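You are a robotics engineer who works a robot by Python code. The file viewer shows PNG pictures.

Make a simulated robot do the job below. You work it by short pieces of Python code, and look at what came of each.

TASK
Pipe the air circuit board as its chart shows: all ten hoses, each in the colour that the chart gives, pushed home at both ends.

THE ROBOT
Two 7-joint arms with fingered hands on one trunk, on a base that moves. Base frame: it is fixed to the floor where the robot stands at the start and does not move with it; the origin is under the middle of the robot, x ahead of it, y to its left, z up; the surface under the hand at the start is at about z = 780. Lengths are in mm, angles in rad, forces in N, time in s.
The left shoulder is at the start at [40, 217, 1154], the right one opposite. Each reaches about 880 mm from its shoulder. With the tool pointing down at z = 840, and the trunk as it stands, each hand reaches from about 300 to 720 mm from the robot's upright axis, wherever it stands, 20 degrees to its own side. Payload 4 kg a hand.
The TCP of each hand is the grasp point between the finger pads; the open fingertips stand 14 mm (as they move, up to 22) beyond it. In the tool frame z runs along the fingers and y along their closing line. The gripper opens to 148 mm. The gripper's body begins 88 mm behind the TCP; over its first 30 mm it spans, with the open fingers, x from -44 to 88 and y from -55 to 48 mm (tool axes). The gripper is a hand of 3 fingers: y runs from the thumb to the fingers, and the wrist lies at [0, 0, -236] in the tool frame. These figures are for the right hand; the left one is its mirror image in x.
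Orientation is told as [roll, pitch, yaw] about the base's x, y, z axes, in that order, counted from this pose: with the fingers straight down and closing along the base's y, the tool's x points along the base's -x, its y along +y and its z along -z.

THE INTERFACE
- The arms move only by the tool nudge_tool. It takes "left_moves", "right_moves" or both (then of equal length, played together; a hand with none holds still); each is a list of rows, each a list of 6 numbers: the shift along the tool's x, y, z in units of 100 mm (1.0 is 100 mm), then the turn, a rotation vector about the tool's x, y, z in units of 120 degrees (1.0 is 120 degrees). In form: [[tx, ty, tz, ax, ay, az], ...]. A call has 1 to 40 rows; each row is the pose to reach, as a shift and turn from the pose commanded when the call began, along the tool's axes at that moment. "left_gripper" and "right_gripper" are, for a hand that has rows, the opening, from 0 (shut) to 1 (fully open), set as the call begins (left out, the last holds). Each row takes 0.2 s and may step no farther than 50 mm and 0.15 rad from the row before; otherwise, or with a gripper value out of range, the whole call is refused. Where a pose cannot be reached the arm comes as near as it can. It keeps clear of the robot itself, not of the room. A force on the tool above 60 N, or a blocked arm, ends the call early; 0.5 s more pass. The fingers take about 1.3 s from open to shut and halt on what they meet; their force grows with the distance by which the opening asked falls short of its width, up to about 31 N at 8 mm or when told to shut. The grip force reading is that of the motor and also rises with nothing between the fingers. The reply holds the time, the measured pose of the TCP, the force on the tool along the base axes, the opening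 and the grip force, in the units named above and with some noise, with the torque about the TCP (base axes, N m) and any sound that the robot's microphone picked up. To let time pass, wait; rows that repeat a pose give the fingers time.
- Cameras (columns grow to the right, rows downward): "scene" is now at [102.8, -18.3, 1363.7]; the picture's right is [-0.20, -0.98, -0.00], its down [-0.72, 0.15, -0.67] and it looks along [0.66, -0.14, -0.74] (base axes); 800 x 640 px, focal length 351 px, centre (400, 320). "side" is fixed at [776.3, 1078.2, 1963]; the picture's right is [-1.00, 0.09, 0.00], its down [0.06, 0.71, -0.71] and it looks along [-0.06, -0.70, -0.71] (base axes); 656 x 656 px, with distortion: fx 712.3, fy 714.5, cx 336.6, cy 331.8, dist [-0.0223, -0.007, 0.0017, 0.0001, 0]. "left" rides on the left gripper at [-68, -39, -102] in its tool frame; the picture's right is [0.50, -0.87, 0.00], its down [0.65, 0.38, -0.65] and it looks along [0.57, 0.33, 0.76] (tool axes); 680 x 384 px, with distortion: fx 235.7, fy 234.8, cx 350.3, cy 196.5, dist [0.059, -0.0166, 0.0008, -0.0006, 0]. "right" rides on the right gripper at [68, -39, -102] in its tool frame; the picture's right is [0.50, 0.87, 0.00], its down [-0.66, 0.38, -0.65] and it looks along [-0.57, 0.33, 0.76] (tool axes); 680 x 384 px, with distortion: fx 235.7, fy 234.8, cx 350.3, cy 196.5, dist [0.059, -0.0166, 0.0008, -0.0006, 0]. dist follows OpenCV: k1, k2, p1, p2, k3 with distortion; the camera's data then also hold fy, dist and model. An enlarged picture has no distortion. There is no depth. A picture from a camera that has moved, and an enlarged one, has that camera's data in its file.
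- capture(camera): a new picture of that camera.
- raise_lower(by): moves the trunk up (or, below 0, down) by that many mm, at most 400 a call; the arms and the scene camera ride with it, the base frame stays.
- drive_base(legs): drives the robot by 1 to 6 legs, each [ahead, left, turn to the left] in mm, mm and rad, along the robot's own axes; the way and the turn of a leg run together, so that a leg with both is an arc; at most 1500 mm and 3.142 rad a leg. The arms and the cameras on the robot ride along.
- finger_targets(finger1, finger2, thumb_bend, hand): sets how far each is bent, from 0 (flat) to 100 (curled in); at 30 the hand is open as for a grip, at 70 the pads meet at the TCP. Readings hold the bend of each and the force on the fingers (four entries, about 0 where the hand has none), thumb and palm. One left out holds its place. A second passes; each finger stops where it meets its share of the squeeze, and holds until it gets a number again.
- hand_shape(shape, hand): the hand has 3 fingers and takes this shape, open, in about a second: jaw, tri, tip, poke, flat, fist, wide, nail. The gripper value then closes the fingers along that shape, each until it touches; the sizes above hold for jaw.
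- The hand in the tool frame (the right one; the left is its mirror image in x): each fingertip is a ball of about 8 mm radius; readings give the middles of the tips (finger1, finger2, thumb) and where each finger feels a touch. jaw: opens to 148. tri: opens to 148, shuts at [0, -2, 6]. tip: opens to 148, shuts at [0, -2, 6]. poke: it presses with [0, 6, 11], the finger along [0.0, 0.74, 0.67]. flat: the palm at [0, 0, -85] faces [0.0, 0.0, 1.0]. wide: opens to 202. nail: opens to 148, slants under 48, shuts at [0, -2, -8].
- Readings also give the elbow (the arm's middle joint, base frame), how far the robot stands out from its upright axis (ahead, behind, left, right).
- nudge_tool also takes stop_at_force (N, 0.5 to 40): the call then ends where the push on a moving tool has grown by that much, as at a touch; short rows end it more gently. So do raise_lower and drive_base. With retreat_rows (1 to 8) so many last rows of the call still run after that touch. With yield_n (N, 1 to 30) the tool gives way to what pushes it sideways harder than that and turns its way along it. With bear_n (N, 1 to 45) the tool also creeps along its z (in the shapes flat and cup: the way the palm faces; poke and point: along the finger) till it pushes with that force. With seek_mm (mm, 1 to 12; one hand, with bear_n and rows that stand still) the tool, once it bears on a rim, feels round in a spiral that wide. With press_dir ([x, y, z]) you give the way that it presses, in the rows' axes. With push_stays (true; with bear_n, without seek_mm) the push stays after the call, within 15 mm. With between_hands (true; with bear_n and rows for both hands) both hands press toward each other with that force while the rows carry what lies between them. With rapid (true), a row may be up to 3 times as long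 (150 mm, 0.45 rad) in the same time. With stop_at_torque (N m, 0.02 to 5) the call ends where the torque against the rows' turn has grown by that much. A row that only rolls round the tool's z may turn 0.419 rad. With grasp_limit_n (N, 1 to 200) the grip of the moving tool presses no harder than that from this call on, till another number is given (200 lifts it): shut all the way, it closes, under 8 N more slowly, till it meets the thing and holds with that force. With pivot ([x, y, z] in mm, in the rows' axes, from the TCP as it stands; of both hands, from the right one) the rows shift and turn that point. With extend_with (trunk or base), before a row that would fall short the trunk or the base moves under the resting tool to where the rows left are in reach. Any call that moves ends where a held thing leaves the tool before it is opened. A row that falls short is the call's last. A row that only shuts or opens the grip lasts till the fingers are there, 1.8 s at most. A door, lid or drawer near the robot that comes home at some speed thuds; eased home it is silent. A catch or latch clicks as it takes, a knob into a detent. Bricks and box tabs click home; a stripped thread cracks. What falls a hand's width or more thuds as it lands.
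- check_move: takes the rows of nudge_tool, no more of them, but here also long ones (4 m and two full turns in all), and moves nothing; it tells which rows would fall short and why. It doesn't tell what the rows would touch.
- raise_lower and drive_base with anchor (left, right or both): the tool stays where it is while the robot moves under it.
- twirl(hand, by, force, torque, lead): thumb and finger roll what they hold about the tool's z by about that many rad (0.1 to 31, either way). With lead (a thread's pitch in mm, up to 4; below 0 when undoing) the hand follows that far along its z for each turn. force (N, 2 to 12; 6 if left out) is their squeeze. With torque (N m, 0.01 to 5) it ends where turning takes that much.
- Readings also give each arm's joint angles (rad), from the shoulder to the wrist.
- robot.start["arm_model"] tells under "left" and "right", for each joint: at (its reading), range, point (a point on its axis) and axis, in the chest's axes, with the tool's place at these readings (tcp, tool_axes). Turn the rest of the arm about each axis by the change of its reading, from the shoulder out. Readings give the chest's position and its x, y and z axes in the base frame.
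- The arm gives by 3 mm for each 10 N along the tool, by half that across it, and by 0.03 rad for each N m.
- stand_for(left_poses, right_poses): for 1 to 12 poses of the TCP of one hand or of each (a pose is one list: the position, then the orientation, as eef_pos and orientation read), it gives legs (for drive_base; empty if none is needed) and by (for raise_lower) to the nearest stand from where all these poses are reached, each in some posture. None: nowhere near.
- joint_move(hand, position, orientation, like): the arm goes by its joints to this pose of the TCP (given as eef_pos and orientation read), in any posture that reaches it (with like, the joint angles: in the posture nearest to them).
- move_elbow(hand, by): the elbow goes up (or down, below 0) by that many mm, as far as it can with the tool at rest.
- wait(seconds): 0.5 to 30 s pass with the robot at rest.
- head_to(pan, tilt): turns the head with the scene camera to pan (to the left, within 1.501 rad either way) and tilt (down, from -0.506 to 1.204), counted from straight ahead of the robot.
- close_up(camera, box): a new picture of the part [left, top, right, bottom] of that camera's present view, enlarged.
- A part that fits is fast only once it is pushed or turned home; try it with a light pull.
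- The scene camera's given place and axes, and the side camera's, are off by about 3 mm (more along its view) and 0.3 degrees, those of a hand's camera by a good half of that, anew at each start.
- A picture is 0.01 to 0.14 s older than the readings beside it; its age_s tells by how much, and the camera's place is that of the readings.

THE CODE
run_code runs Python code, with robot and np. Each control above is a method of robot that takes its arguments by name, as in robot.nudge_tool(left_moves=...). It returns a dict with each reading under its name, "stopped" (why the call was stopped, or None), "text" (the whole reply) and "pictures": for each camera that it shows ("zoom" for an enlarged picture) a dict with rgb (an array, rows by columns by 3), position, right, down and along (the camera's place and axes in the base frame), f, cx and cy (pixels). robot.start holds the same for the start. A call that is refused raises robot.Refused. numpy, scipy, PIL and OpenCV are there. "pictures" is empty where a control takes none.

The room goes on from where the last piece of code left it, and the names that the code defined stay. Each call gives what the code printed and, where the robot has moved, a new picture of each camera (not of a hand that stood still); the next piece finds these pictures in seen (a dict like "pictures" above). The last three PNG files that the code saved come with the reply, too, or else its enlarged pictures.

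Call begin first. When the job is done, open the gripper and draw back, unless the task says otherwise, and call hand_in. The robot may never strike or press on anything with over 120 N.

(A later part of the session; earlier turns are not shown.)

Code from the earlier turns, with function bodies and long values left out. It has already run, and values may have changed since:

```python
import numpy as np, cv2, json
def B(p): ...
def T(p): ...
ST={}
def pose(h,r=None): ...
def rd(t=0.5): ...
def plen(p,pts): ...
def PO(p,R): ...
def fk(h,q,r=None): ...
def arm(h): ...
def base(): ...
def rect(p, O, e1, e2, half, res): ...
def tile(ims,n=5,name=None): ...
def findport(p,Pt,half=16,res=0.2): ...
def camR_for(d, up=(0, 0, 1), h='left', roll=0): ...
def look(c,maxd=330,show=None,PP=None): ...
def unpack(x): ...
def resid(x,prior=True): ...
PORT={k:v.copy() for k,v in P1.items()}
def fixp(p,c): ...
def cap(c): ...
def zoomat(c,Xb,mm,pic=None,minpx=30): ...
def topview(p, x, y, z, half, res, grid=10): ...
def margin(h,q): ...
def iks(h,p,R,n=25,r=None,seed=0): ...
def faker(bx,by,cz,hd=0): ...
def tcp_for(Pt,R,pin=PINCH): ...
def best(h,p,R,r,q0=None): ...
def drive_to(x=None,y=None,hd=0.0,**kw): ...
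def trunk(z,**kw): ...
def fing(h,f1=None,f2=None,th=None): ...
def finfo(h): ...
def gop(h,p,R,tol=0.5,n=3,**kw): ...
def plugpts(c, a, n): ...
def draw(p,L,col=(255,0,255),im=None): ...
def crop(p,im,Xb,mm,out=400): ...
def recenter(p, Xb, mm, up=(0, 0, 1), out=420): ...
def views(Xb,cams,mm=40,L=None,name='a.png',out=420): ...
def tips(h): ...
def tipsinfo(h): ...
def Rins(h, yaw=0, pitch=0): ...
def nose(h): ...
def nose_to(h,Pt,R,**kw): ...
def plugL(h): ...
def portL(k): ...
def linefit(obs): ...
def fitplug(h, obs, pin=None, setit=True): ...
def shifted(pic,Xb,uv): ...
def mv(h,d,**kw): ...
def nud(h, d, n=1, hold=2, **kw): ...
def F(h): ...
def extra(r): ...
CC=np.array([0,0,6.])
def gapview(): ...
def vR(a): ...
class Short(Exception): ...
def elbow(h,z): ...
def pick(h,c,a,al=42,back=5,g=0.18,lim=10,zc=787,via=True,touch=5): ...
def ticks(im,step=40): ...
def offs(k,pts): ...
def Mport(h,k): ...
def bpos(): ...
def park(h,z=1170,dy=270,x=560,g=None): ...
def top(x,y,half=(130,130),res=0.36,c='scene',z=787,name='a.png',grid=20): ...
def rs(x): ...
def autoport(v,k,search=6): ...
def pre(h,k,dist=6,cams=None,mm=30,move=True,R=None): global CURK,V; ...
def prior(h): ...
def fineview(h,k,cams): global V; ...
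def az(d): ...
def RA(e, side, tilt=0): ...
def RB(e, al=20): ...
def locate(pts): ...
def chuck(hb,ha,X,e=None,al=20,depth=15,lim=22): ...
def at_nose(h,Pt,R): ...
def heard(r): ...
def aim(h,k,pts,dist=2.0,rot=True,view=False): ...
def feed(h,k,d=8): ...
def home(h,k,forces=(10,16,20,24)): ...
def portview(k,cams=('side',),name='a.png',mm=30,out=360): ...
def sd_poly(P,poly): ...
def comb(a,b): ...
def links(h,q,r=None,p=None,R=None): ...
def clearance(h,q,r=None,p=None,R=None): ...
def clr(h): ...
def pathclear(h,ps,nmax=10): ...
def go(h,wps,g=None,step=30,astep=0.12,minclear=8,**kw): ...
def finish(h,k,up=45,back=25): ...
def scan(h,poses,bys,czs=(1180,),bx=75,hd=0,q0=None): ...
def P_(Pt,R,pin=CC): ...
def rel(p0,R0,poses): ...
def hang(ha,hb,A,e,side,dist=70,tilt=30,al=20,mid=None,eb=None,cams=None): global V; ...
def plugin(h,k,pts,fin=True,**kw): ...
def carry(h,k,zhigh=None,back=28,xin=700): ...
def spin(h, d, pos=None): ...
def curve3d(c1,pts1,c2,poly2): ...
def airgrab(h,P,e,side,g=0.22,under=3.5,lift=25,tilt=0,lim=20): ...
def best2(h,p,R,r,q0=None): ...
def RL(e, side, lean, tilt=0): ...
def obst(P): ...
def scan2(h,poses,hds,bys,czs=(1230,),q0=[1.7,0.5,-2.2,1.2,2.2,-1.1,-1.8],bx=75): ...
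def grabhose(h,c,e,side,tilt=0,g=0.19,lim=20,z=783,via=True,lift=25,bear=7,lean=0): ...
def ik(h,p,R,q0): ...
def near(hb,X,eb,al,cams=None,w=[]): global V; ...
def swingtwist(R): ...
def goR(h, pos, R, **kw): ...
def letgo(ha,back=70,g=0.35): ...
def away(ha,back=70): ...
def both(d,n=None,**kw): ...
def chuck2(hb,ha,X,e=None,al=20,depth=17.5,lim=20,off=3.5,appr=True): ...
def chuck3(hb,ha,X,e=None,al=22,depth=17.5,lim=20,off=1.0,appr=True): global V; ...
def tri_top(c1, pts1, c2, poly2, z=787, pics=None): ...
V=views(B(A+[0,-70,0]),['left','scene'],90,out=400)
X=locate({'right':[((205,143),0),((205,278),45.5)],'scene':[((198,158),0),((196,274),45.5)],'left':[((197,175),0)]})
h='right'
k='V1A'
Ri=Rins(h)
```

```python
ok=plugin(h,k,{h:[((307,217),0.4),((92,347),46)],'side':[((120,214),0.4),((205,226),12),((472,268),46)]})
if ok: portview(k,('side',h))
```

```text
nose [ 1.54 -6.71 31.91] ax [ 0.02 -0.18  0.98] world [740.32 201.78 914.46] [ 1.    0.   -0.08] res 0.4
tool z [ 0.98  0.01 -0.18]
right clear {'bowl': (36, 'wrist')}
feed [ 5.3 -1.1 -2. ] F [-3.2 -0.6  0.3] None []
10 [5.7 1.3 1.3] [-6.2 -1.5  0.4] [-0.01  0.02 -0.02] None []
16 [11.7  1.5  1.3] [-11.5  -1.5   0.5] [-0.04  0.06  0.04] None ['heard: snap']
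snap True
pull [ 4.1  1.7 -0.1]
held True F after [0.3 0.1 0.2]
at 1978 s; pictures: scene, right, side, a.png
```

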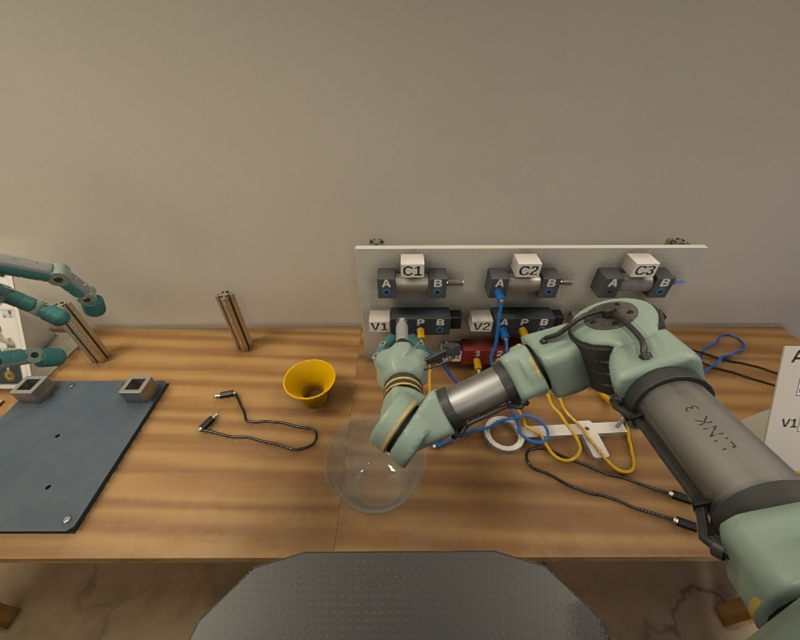

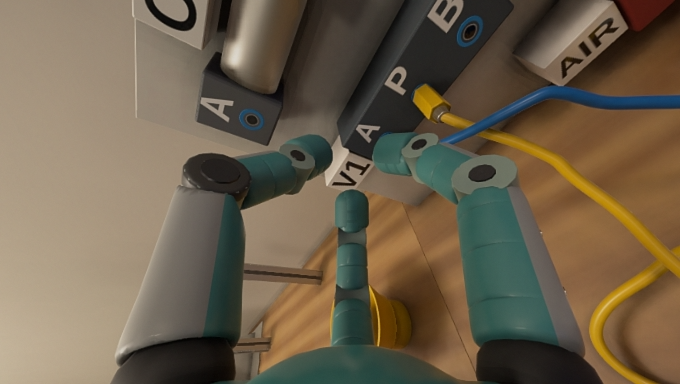

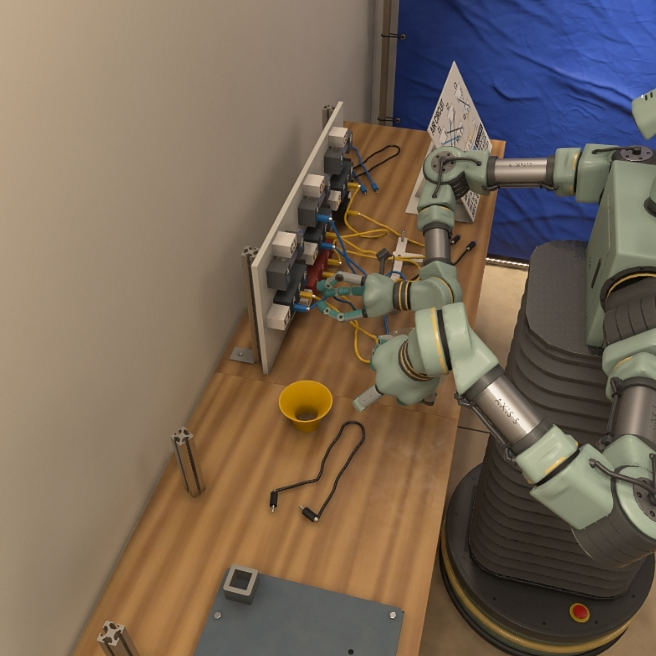

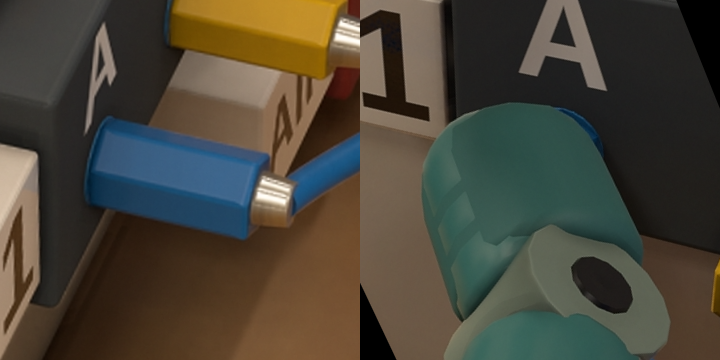

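```python
park('right',z=1170,dy=290,x=540); drive_to(75,120); 
go('left',[(B([470,560,1180]),pose('left')[1])],quiet=True); rd()
top(590,80,half=(190,150),res=0.4,name='a.png')
V=views(B([620,80,850]),['scene','side'],170,out=600,name='b.png')
```

```text
base [ 75.5 123. ] 0.001 chest z 1208.7
at 1985 s; pictures: scene, right, left, side, a.png, b.png
```

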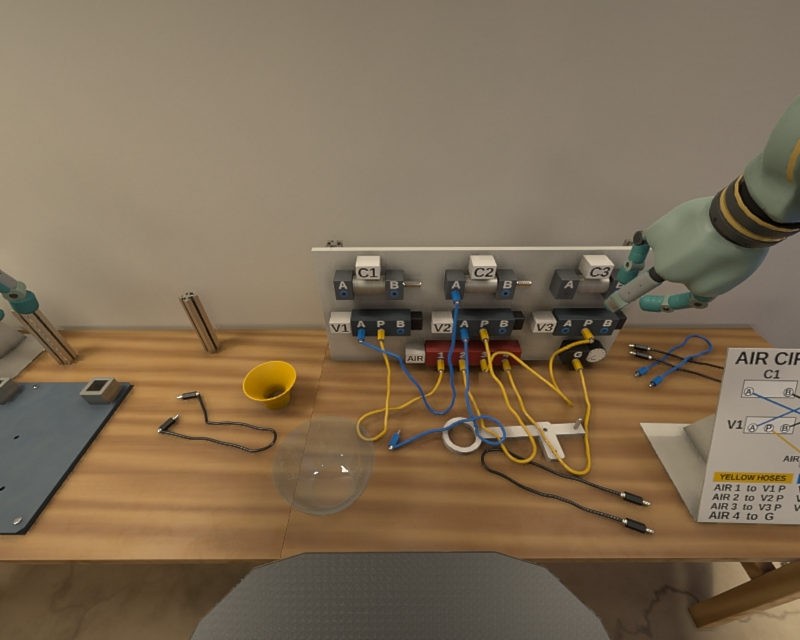

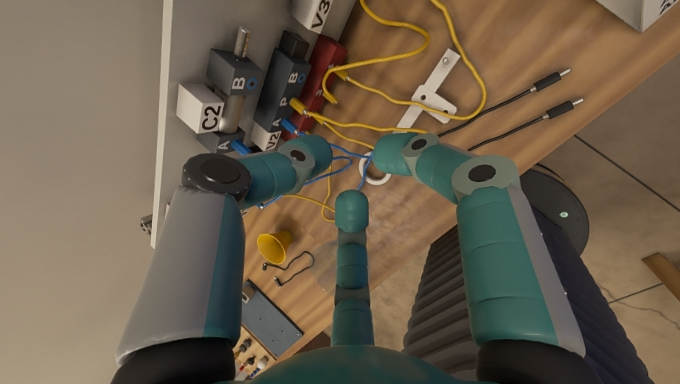

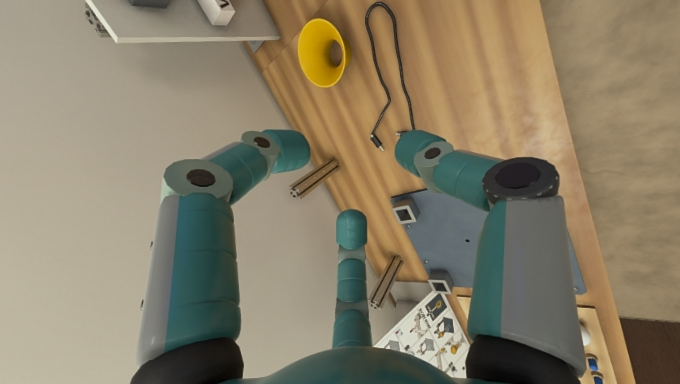

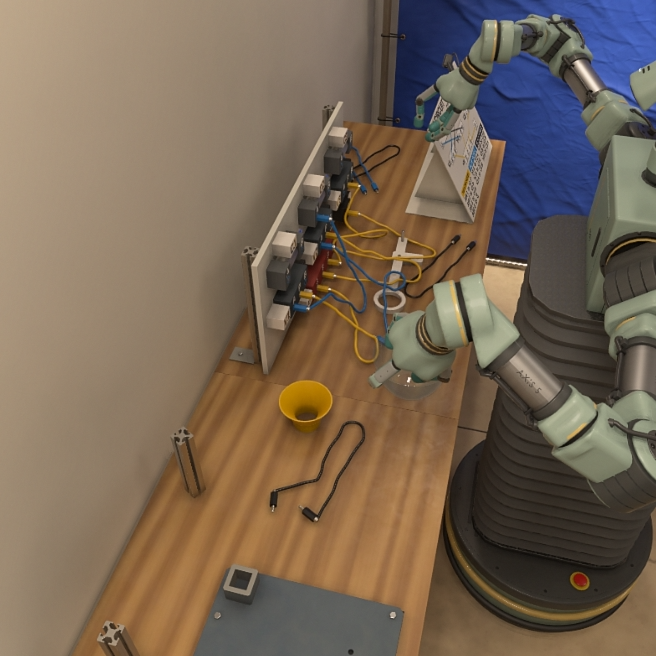

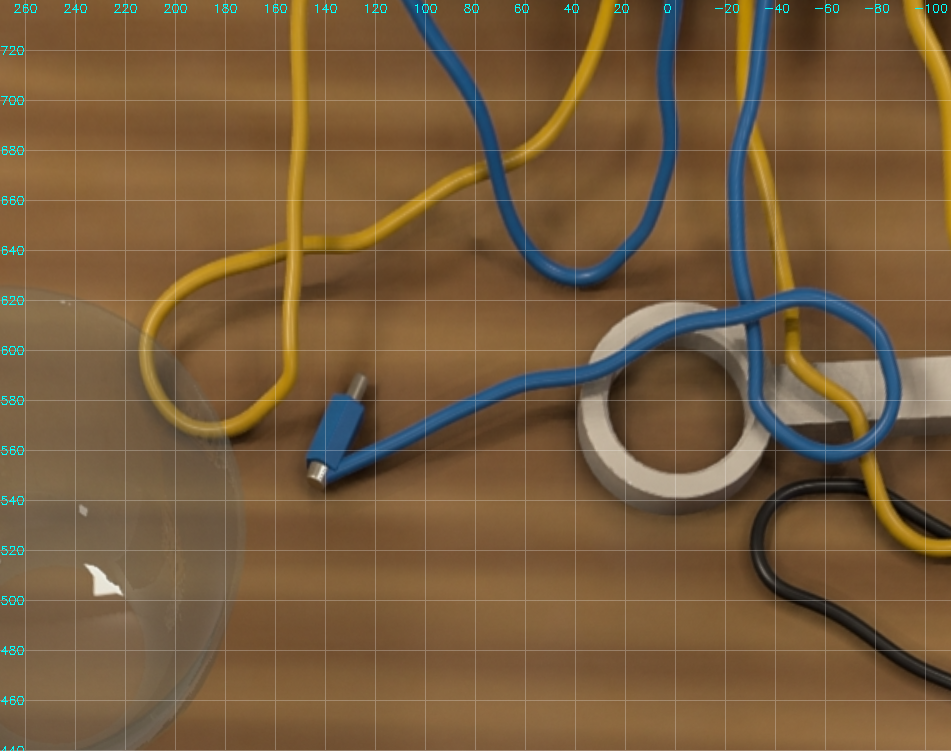

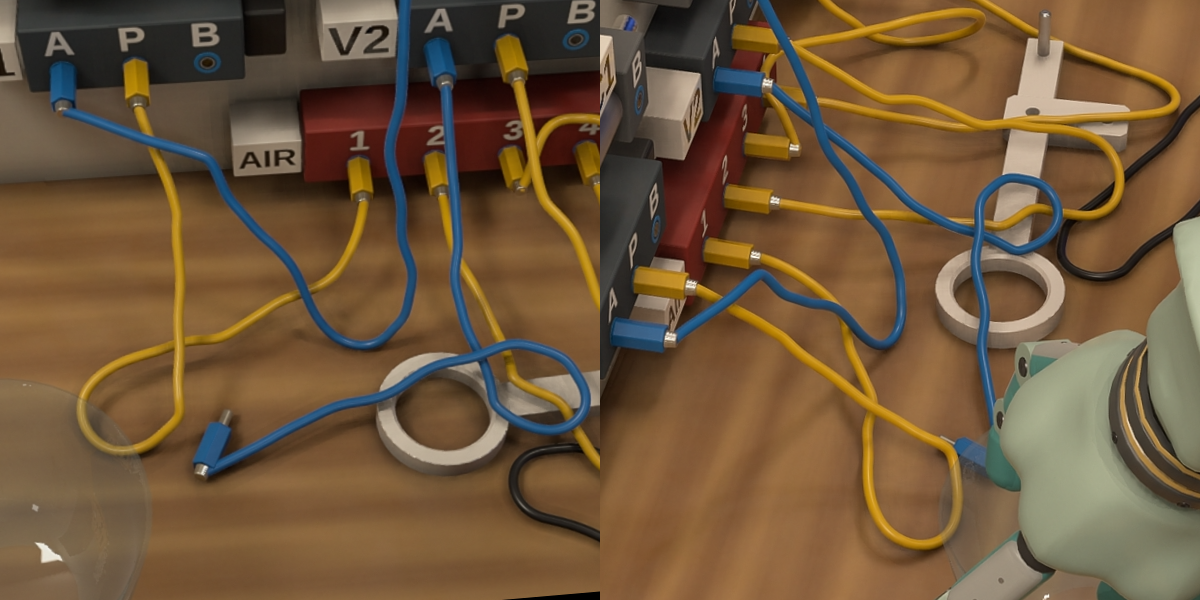

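```python
R=RA(110,1); P=np.array([584,68,0.])
goR('right',[540,0,1080],R,g=0.19)
go('right',[(tcp_for(P+[0,0,900],R,CC),R)],quiet=True); arm('right'); clr('right'); rd()
top(580,80,half=(90,70),res=0.25,c='right',grid=10); top(580,80,half=(90,70),res=0.25,c='scene',grid=10,name='b.png')
```

```text
right q [1.806, 0.234, -2.159, 1.6, 2.152, -1.223, 1.225] elbow [ 471. -150. 1279.] wrist [ 580.   70. 1145.]
right clear {}
at 1994 s; pictures: scene, right, side, a.png, b.png
```

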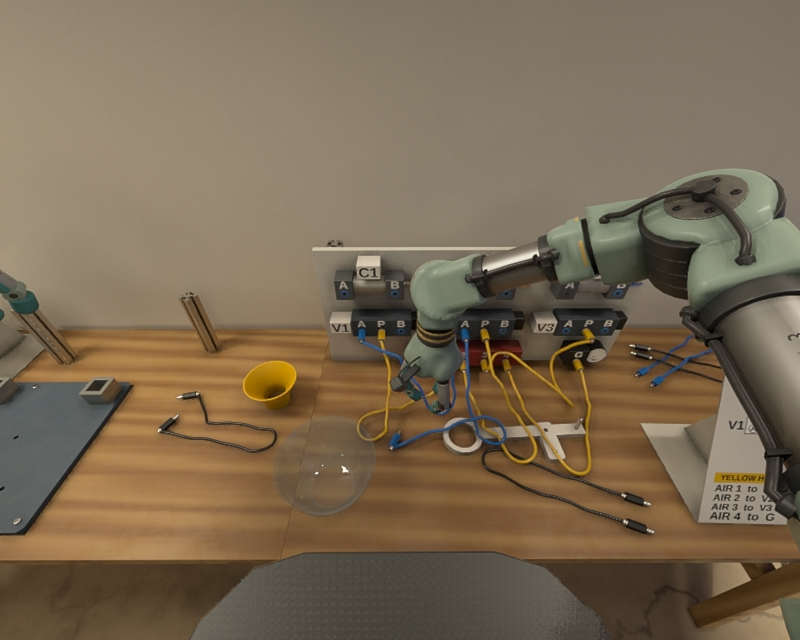

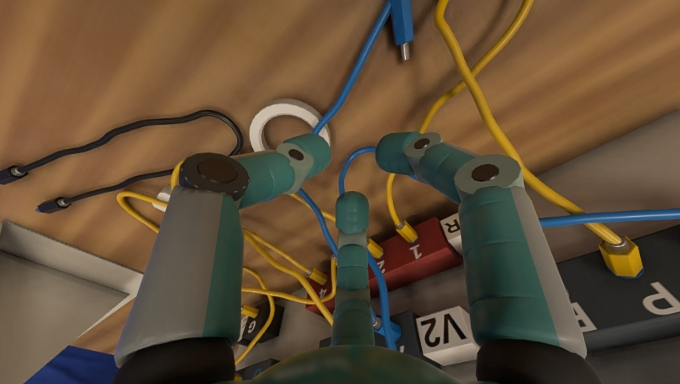

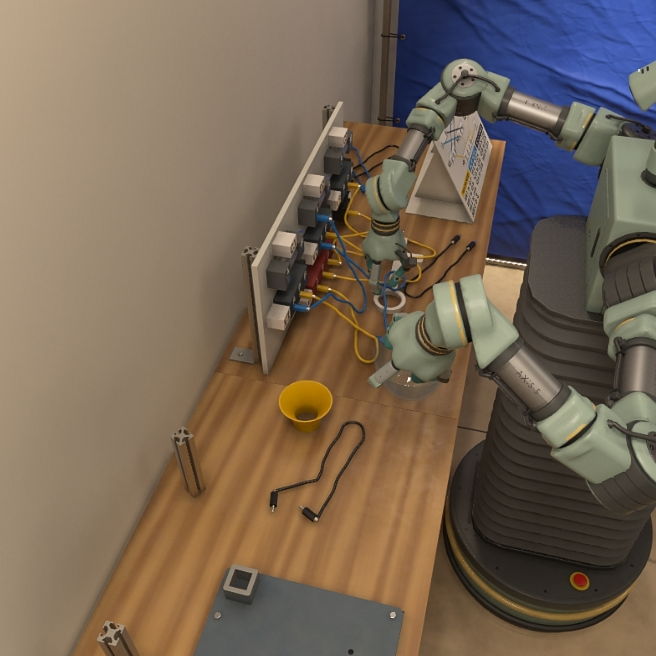

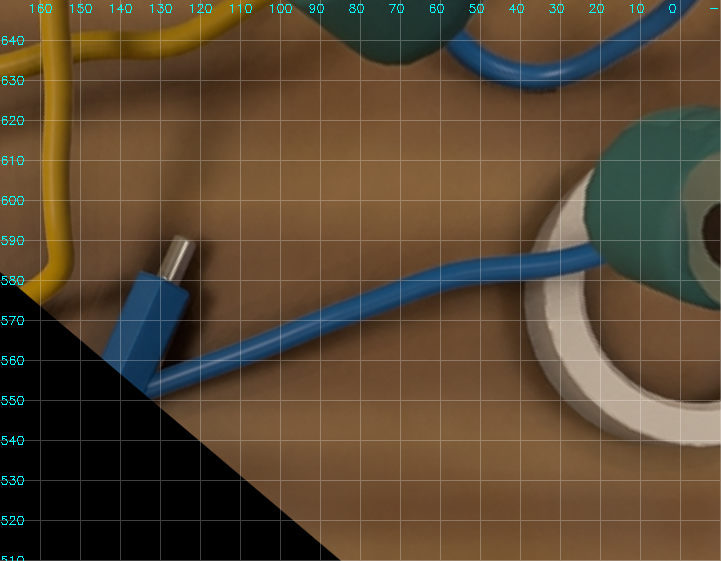

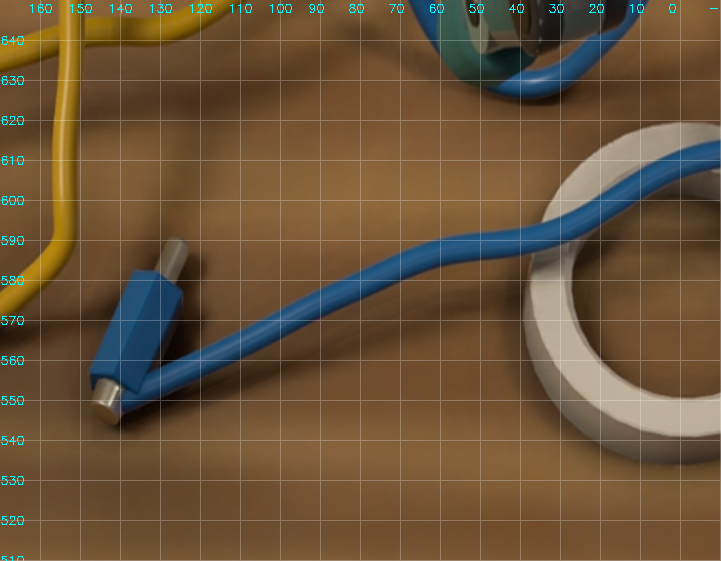

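```python
C=tri_top('right',[(569,92),(577,70),(582,55),(583,40)],'scene',[(556,128),(574,90),(585,68),(588,55),(590,38),(595,25)])
airgrab('right',C[1],110,1,lift=30); finfo('right')
```

```text
(569, 92) [573.  93.] [567.3  93.2 795.9] 0.38
(577, 70) [583.  72.] [573.6  73.2 802.2] 0.01
(582, 55) [587.  57.] [578.5  58.9 801.2] 0.14
(583, 40) [589.  44.] [578.8  45.8 803.7] 0.03
down: tips [[579.3, 99.6, 798.0], [593.3, 60.7, 797.8], [552.7, 67.9, 797.3]] F [-0.2 -0.2  0.2] None
tips [[8.8, 5.5, 6.9], [-6.1, 4.7, 7.0], [-0.8, -6.6, 6.0]] w 0.1 None
right bend [68.0, 70.0, 70.0] tips [[8.8, 5.5, 6.9], [-6.1, 4.7, 7.0], [-0.8, -6.6, 6.0]] ff [0.1, 0.0, 0.0, 0.1, 0.0, 0.0] gf 19.8 []
at 2003 s; pictures: scene, right, side
```

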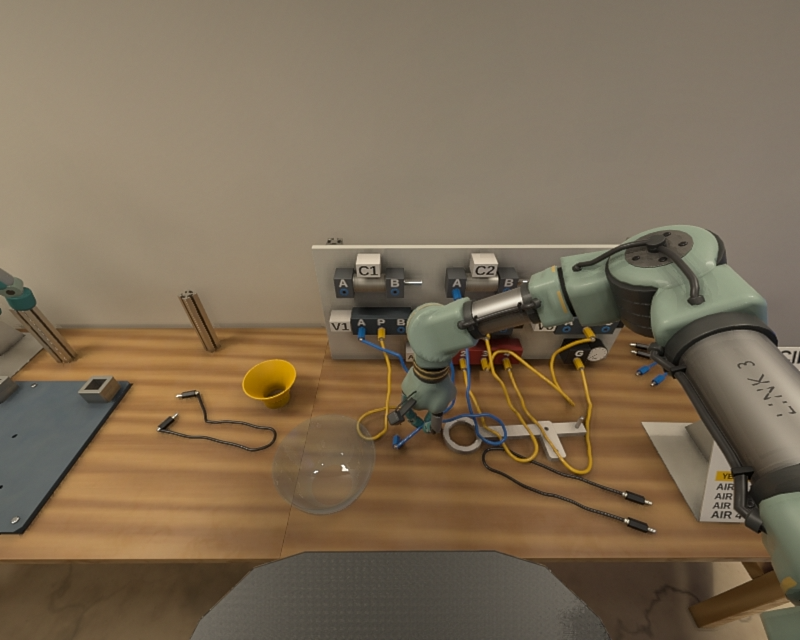

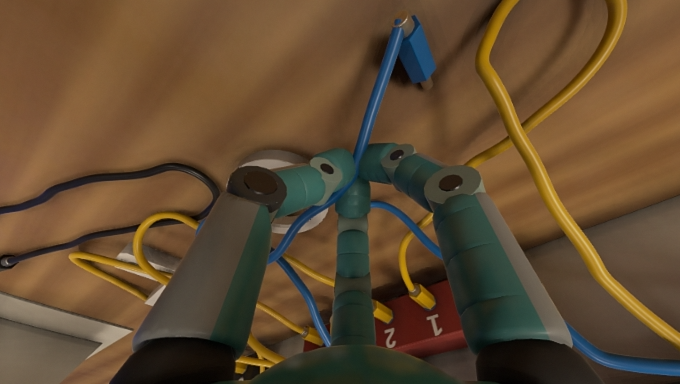

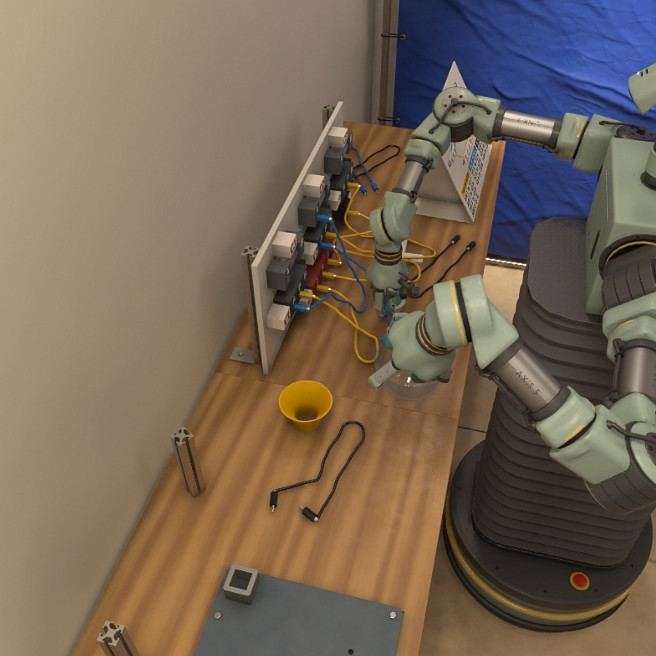

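```python
go('right',[(B([565,73,930]),RA(108,1)),(B([550,80,1090]),RA(95,1,30))],step=15,astep=0.07,quiet=True); arm('right'); rd(1.5)
A=T(pose('right')[0]); V=views(B(A+[0,70,0]),['right','scene','side'],90,out=400)
```

```text
right q [1.965, 0.602, -1.85, 1.798, 2.498, -1.189, 1.265] elbow [ 413. -273. 1321.] wrist [ 556.  -34. 1298.]
at 2009 s; pictures: scene, right, side, a.png
```

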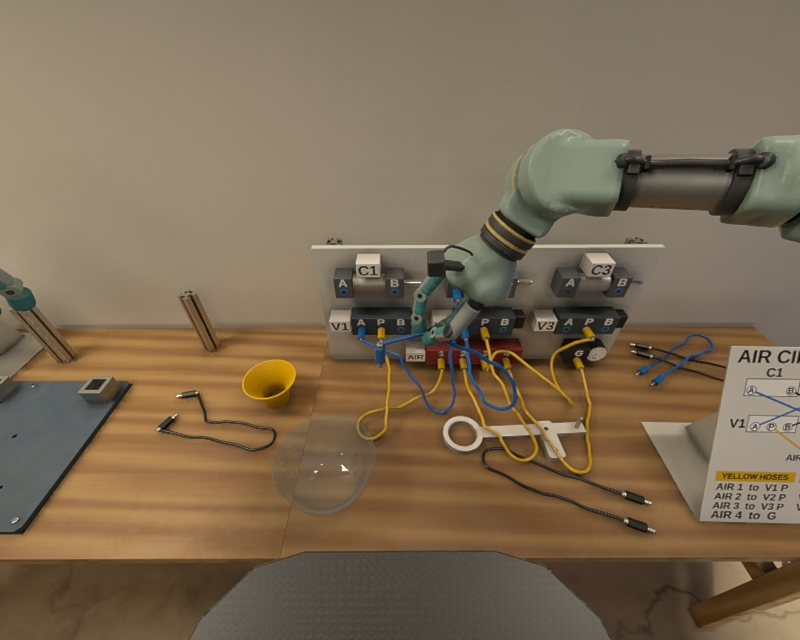

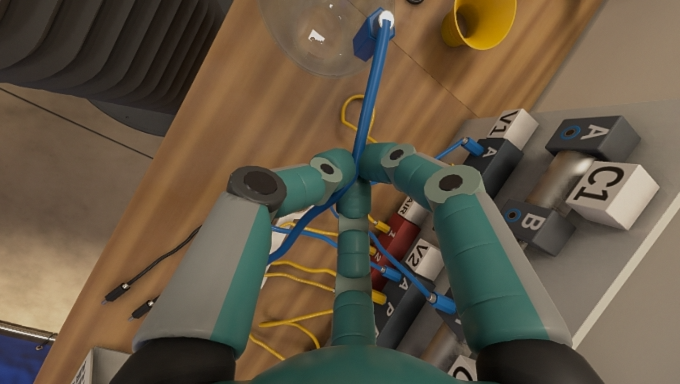

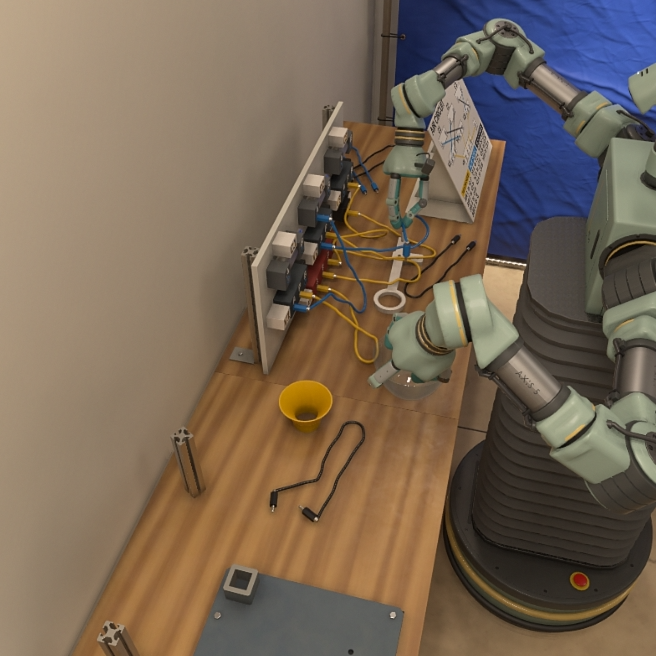

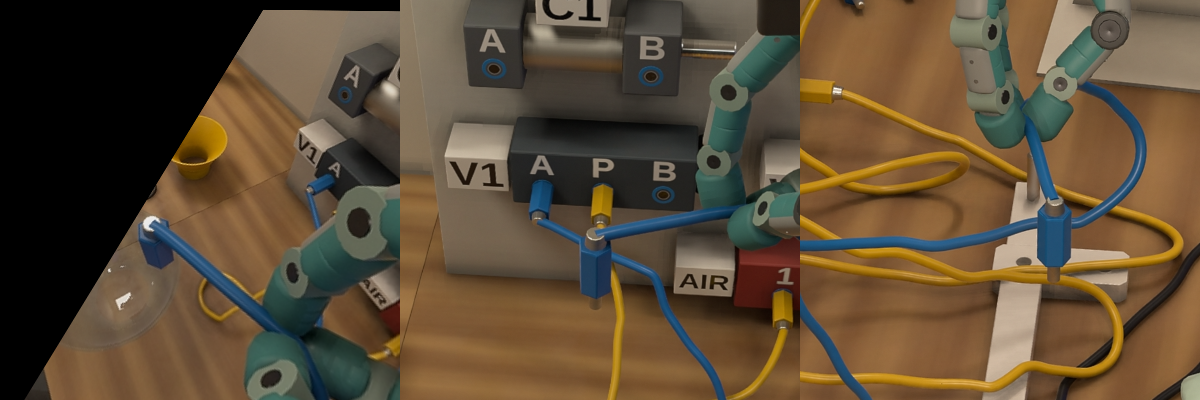

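```python
X=locate({'right':[((152,224),0)],'scene':[((196,235),0),((195,308),45.5)],'side':[((255,203),0),((253,279),45.5)]})
d=X-A; e=np.degrees(np.arctan2(d[1],d[0])); print(e)
goR('left',X+az(e)*130+[0,0,30],RB(e,22),g=0.4)
near('left',X,e,22,cams=['left','scene','right'])
```

```text
ferrule top [ 525.03  150.03 1090.84] res 0.9
109.46503526809516
left q [2.037, 0.756, -1.752, 2.14, 2.257, -1.339, 0.501] elbow [ 372.  570. 1328.] wrist [ 463.  306. 1324.]
at 2014 s; pictures: scene, left, side, a.png
```

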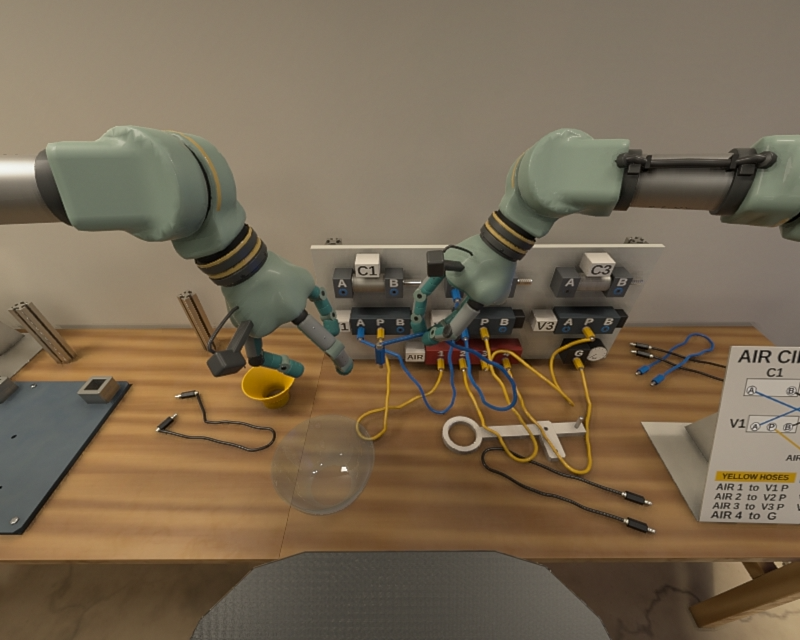

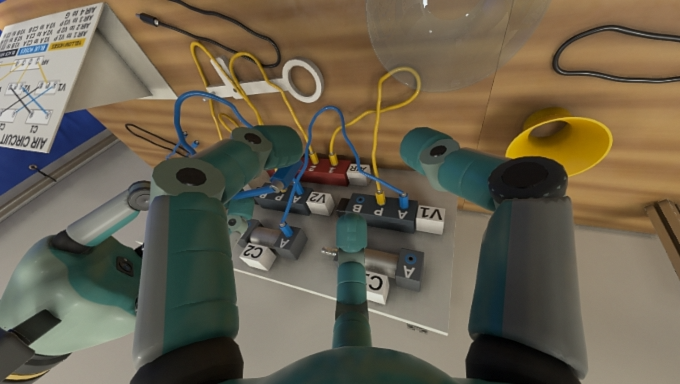

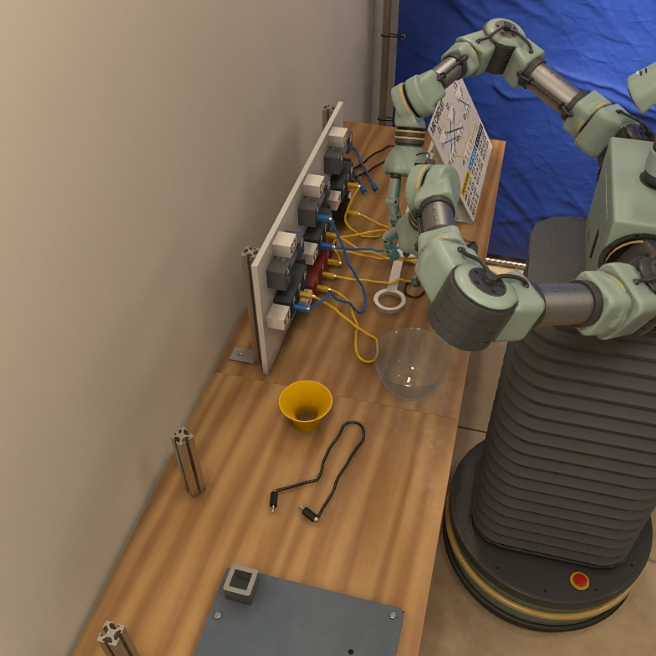

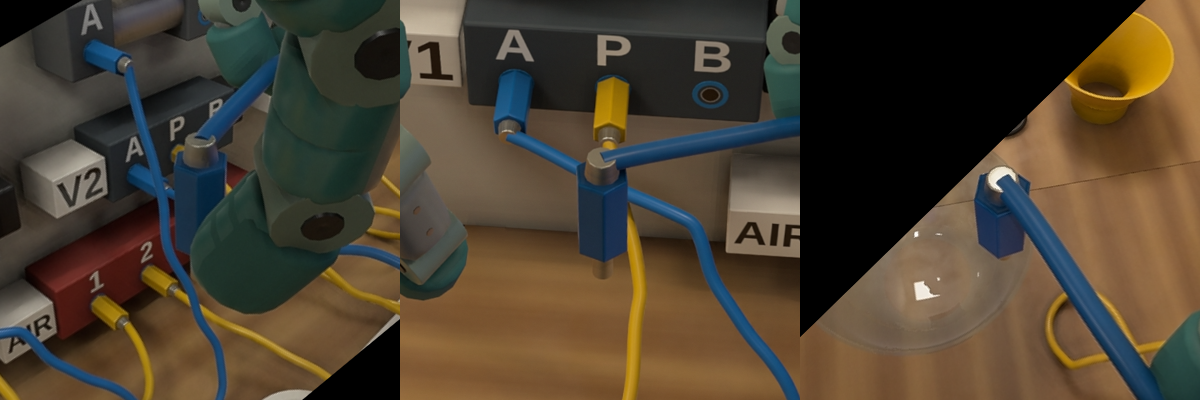

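```python
X=locate({'left':[((201,139),0)],'scene':[((201,157),0),((202,275),45.5)],'right':[((202,178),0)]})
chuck3('left','right',X)
```

```text
ferrule top [ 525.01  148.84 1092.48] res 1.5
hose azimuth 110 dist 73.0 dz 3.0
left bend [68.0, 67.0, 66.0] tips [[-11.1, 5.1, 6.0], [11.5, 6.1, 6.1], [0.0, -14.2, 5.9]] ff [6.2, 5.7, 0.1, 0.0, 2.7, 0.0] gf 7.5 [('left_touch', [[-6.2, 2.0, 4.3], [6.9, 2.5, 5.0], [-0.1, -8.5, 7.8]])]
left bend [69.0, 68.0, 67.0] tips [[-10.1, 5.0, 4.7], [11.1, 5.3, 5.1], [-0.3, -11.6, 5.2]] ff [18.7, 18.7, 0.0, 0.0, 15.3, 0.0] gf 20.1 [('left_touch', [[-5.2, 3.1, 4.7], [6.8, 4.1, 5.3], [-0.1, -7.7, 6.5]])]
at 2025 s; pictures: scene, left, side, a.png
```

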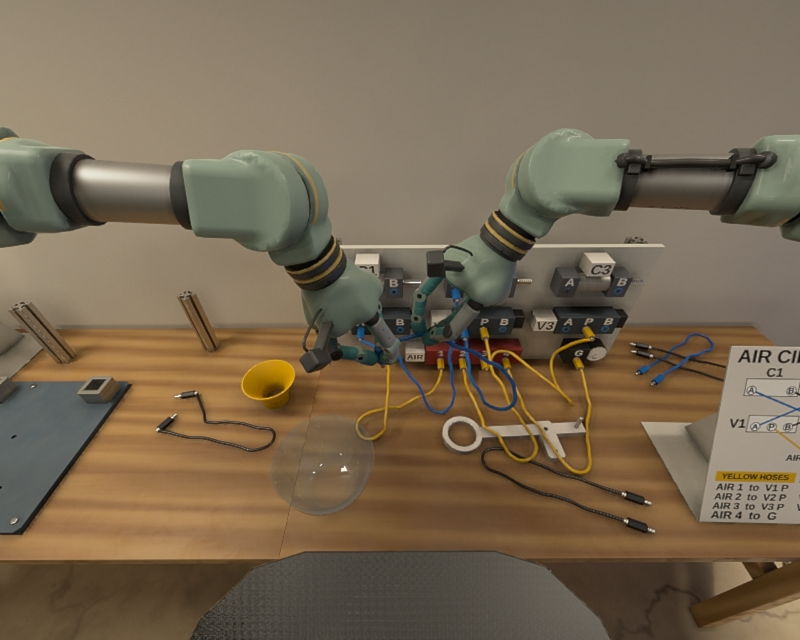

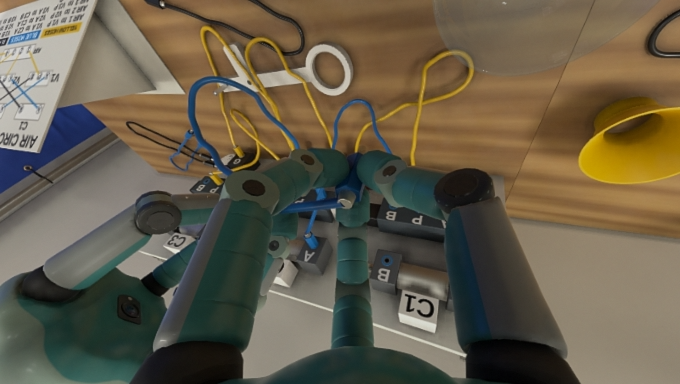

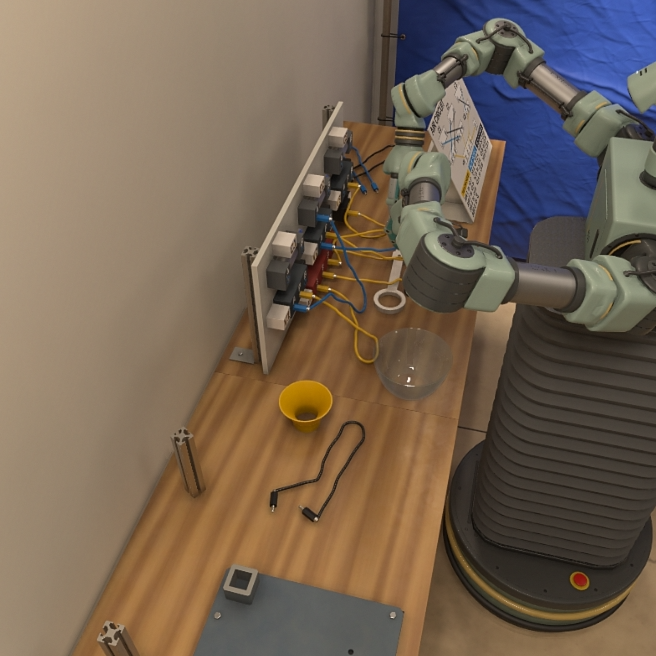

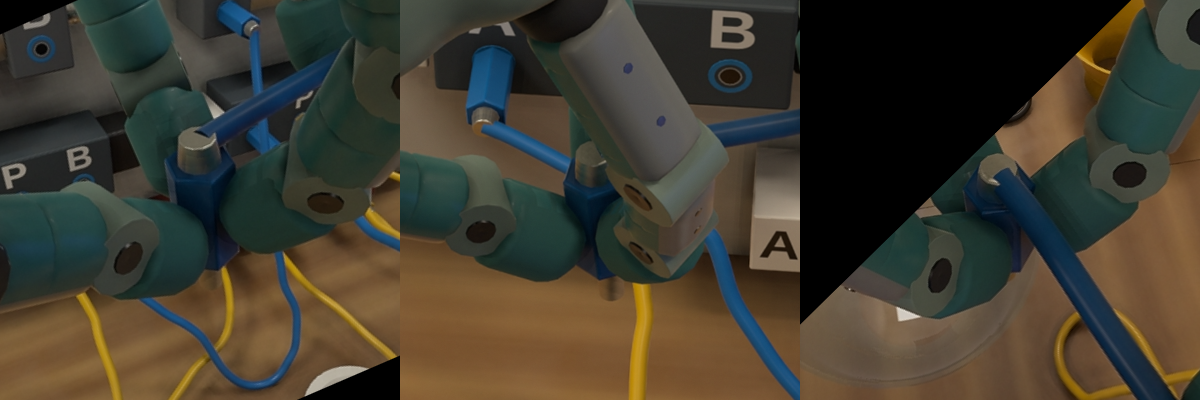

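```python
fitplug('left',[(V['left'],(197,137),46),(V['left'],(218,283),0.4),(V['scene'],(213,295),0.4),(V['scene'],(192,153),46),(V['right'],(197,168),46)])
nud('right',[0,0,0],hold=5,right_gripper=0.35); away('right')
h='left';k='C1A'; Ri=Rins(h)
drive_to(75,170,anchor='left')
carry(h,k); finfo(h); pre(h,k,6,cams=[h,'side'])
```

```text
nose [-1.61 -6.39 32.18] ax [-0.05 -0.29  0.95] world [ 523.44  144.86 1047.87] [-0.02 -0.1  -0.99] res 1.31
base [ 70.9 166.4] 0.002 chest z 1204.8
left q [1.742, 0.323, -2.211, 2.068, 0.719, -1.801, -0.41] elbow [ 468.  480. 1249.] wrist [ 461.  250. 1091.]
left clear {}
left bend [69.0, 68.0, 67.0] tips [[-10.1, 5.0, 4.7], [11.1, 5.3, 5.1], [-0.3, -11.6, 5.2]] ff [18.3, 18.2, 0.0, 0.0, 16.7, 0.0] gf 20.0 [('left_touch', [[-5.9, 2.5, 5.4], [6.1, 3.3, 5.3], [-0.4, -6.6, 5.7]])]
left port shift [1. 8.] 0.79 left port [141. 173.] nose [161. 195.] crimp [396. 352.]
side port [ 58. 192.] nose [104. 210.] crimp [453. 287.]
at 2043 s; pictures: scene, right, left, side, a.png
```

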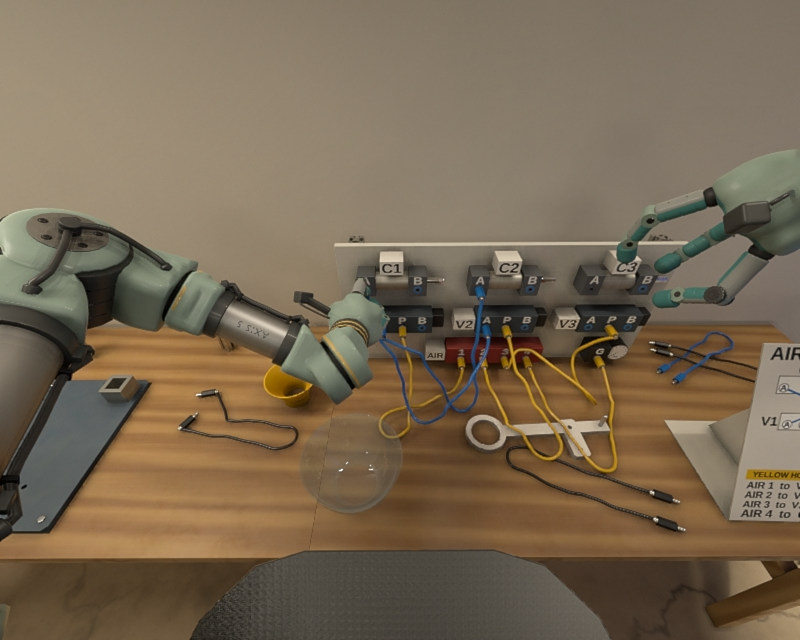

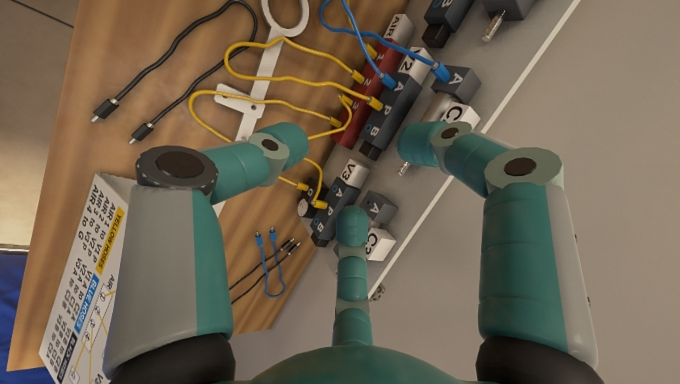

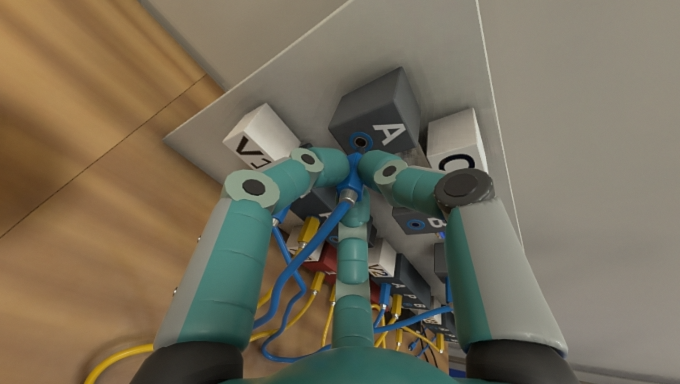

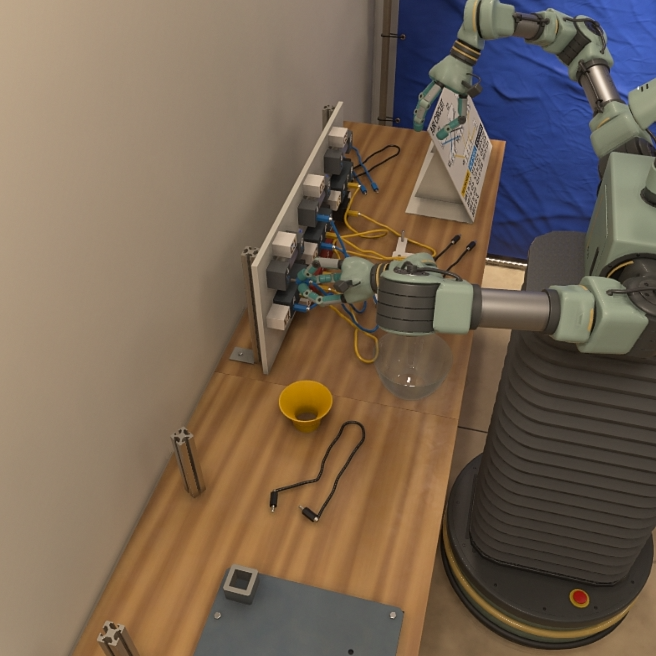

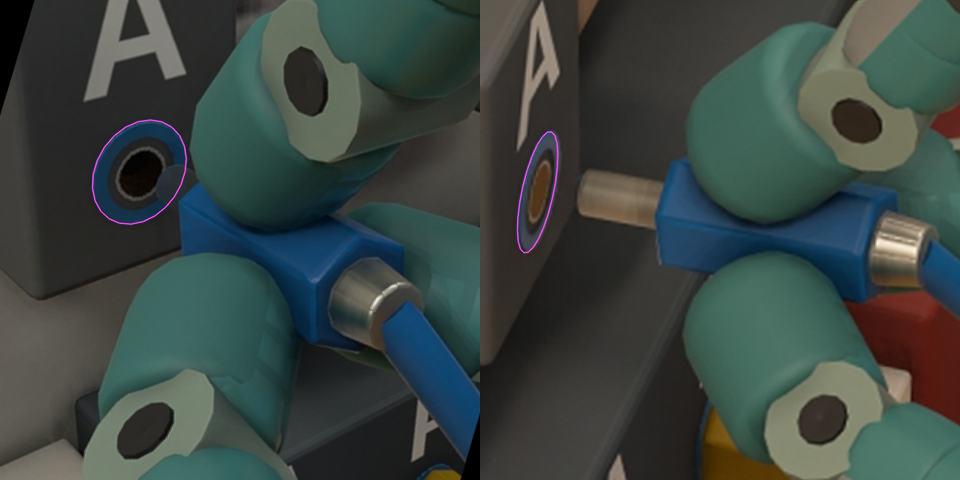

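```python
ok=plugin(h,k,{h:[((175,186),0.4),((397,317),46)],'side':[((102,194),0.4),((184,206),12),((448,255),46)]})
if ok: portview(k,('side',h))
```

```text
nose [ 1.39 -6.98 34.04] ax [-0.03 -0.23  0.97] world [ 743.77  230.98 1015.74] [ 1.   -0.03 -0.06] res 0.42
tool z [ 0.97 -0.03 -0.23]
left clear {}
feed [5.5 1.3 1.9] F [-2.6 -0.5 -1.2] None []
10 [ 5.5 -1.4 -0.3] [-6.1 -0.1 -0.9] [ 0.   -0.01  0.04] None []
16 [10.9 -2.  -1.2] [-11.9  -0.6  -1. ] [-0.04 -0.01  0.05] None ['heard: snap']
snap True
pull [ 5.8 -3.3 -2.8]
held True F after [-1.2  0.2  0.2]
at 2058 s; pictures: scene, left, side, a.png
```

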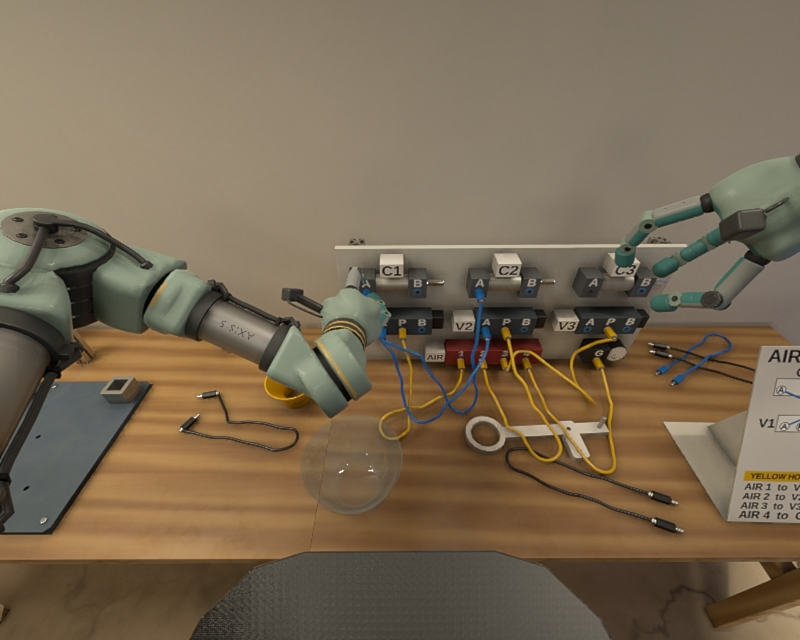

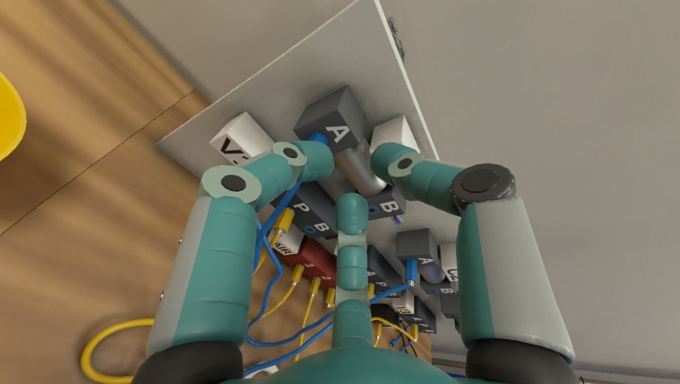

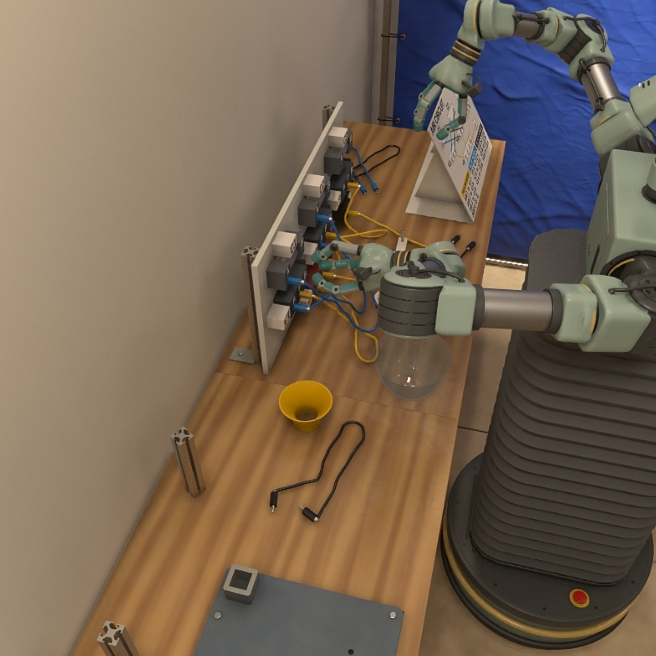

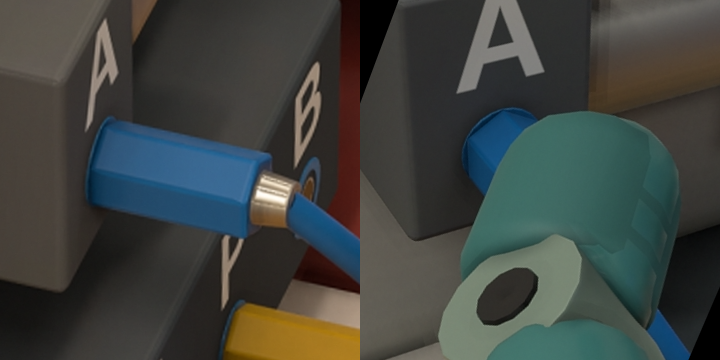

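```python
park('left',z=1170,dy=330,x=520); drive_to(75,-110); rd()
top(490,-140,half=(200,120),res=0.4,name='a.png')
V=views(B([700,0,920]),['scene'],290,out=900,name='b.png')
```

```text
base [  82.4 -106.5] -0.002 chest z 1207.7
at 2064 s; pictures: scene, right, left, side, a.png, b.png
```

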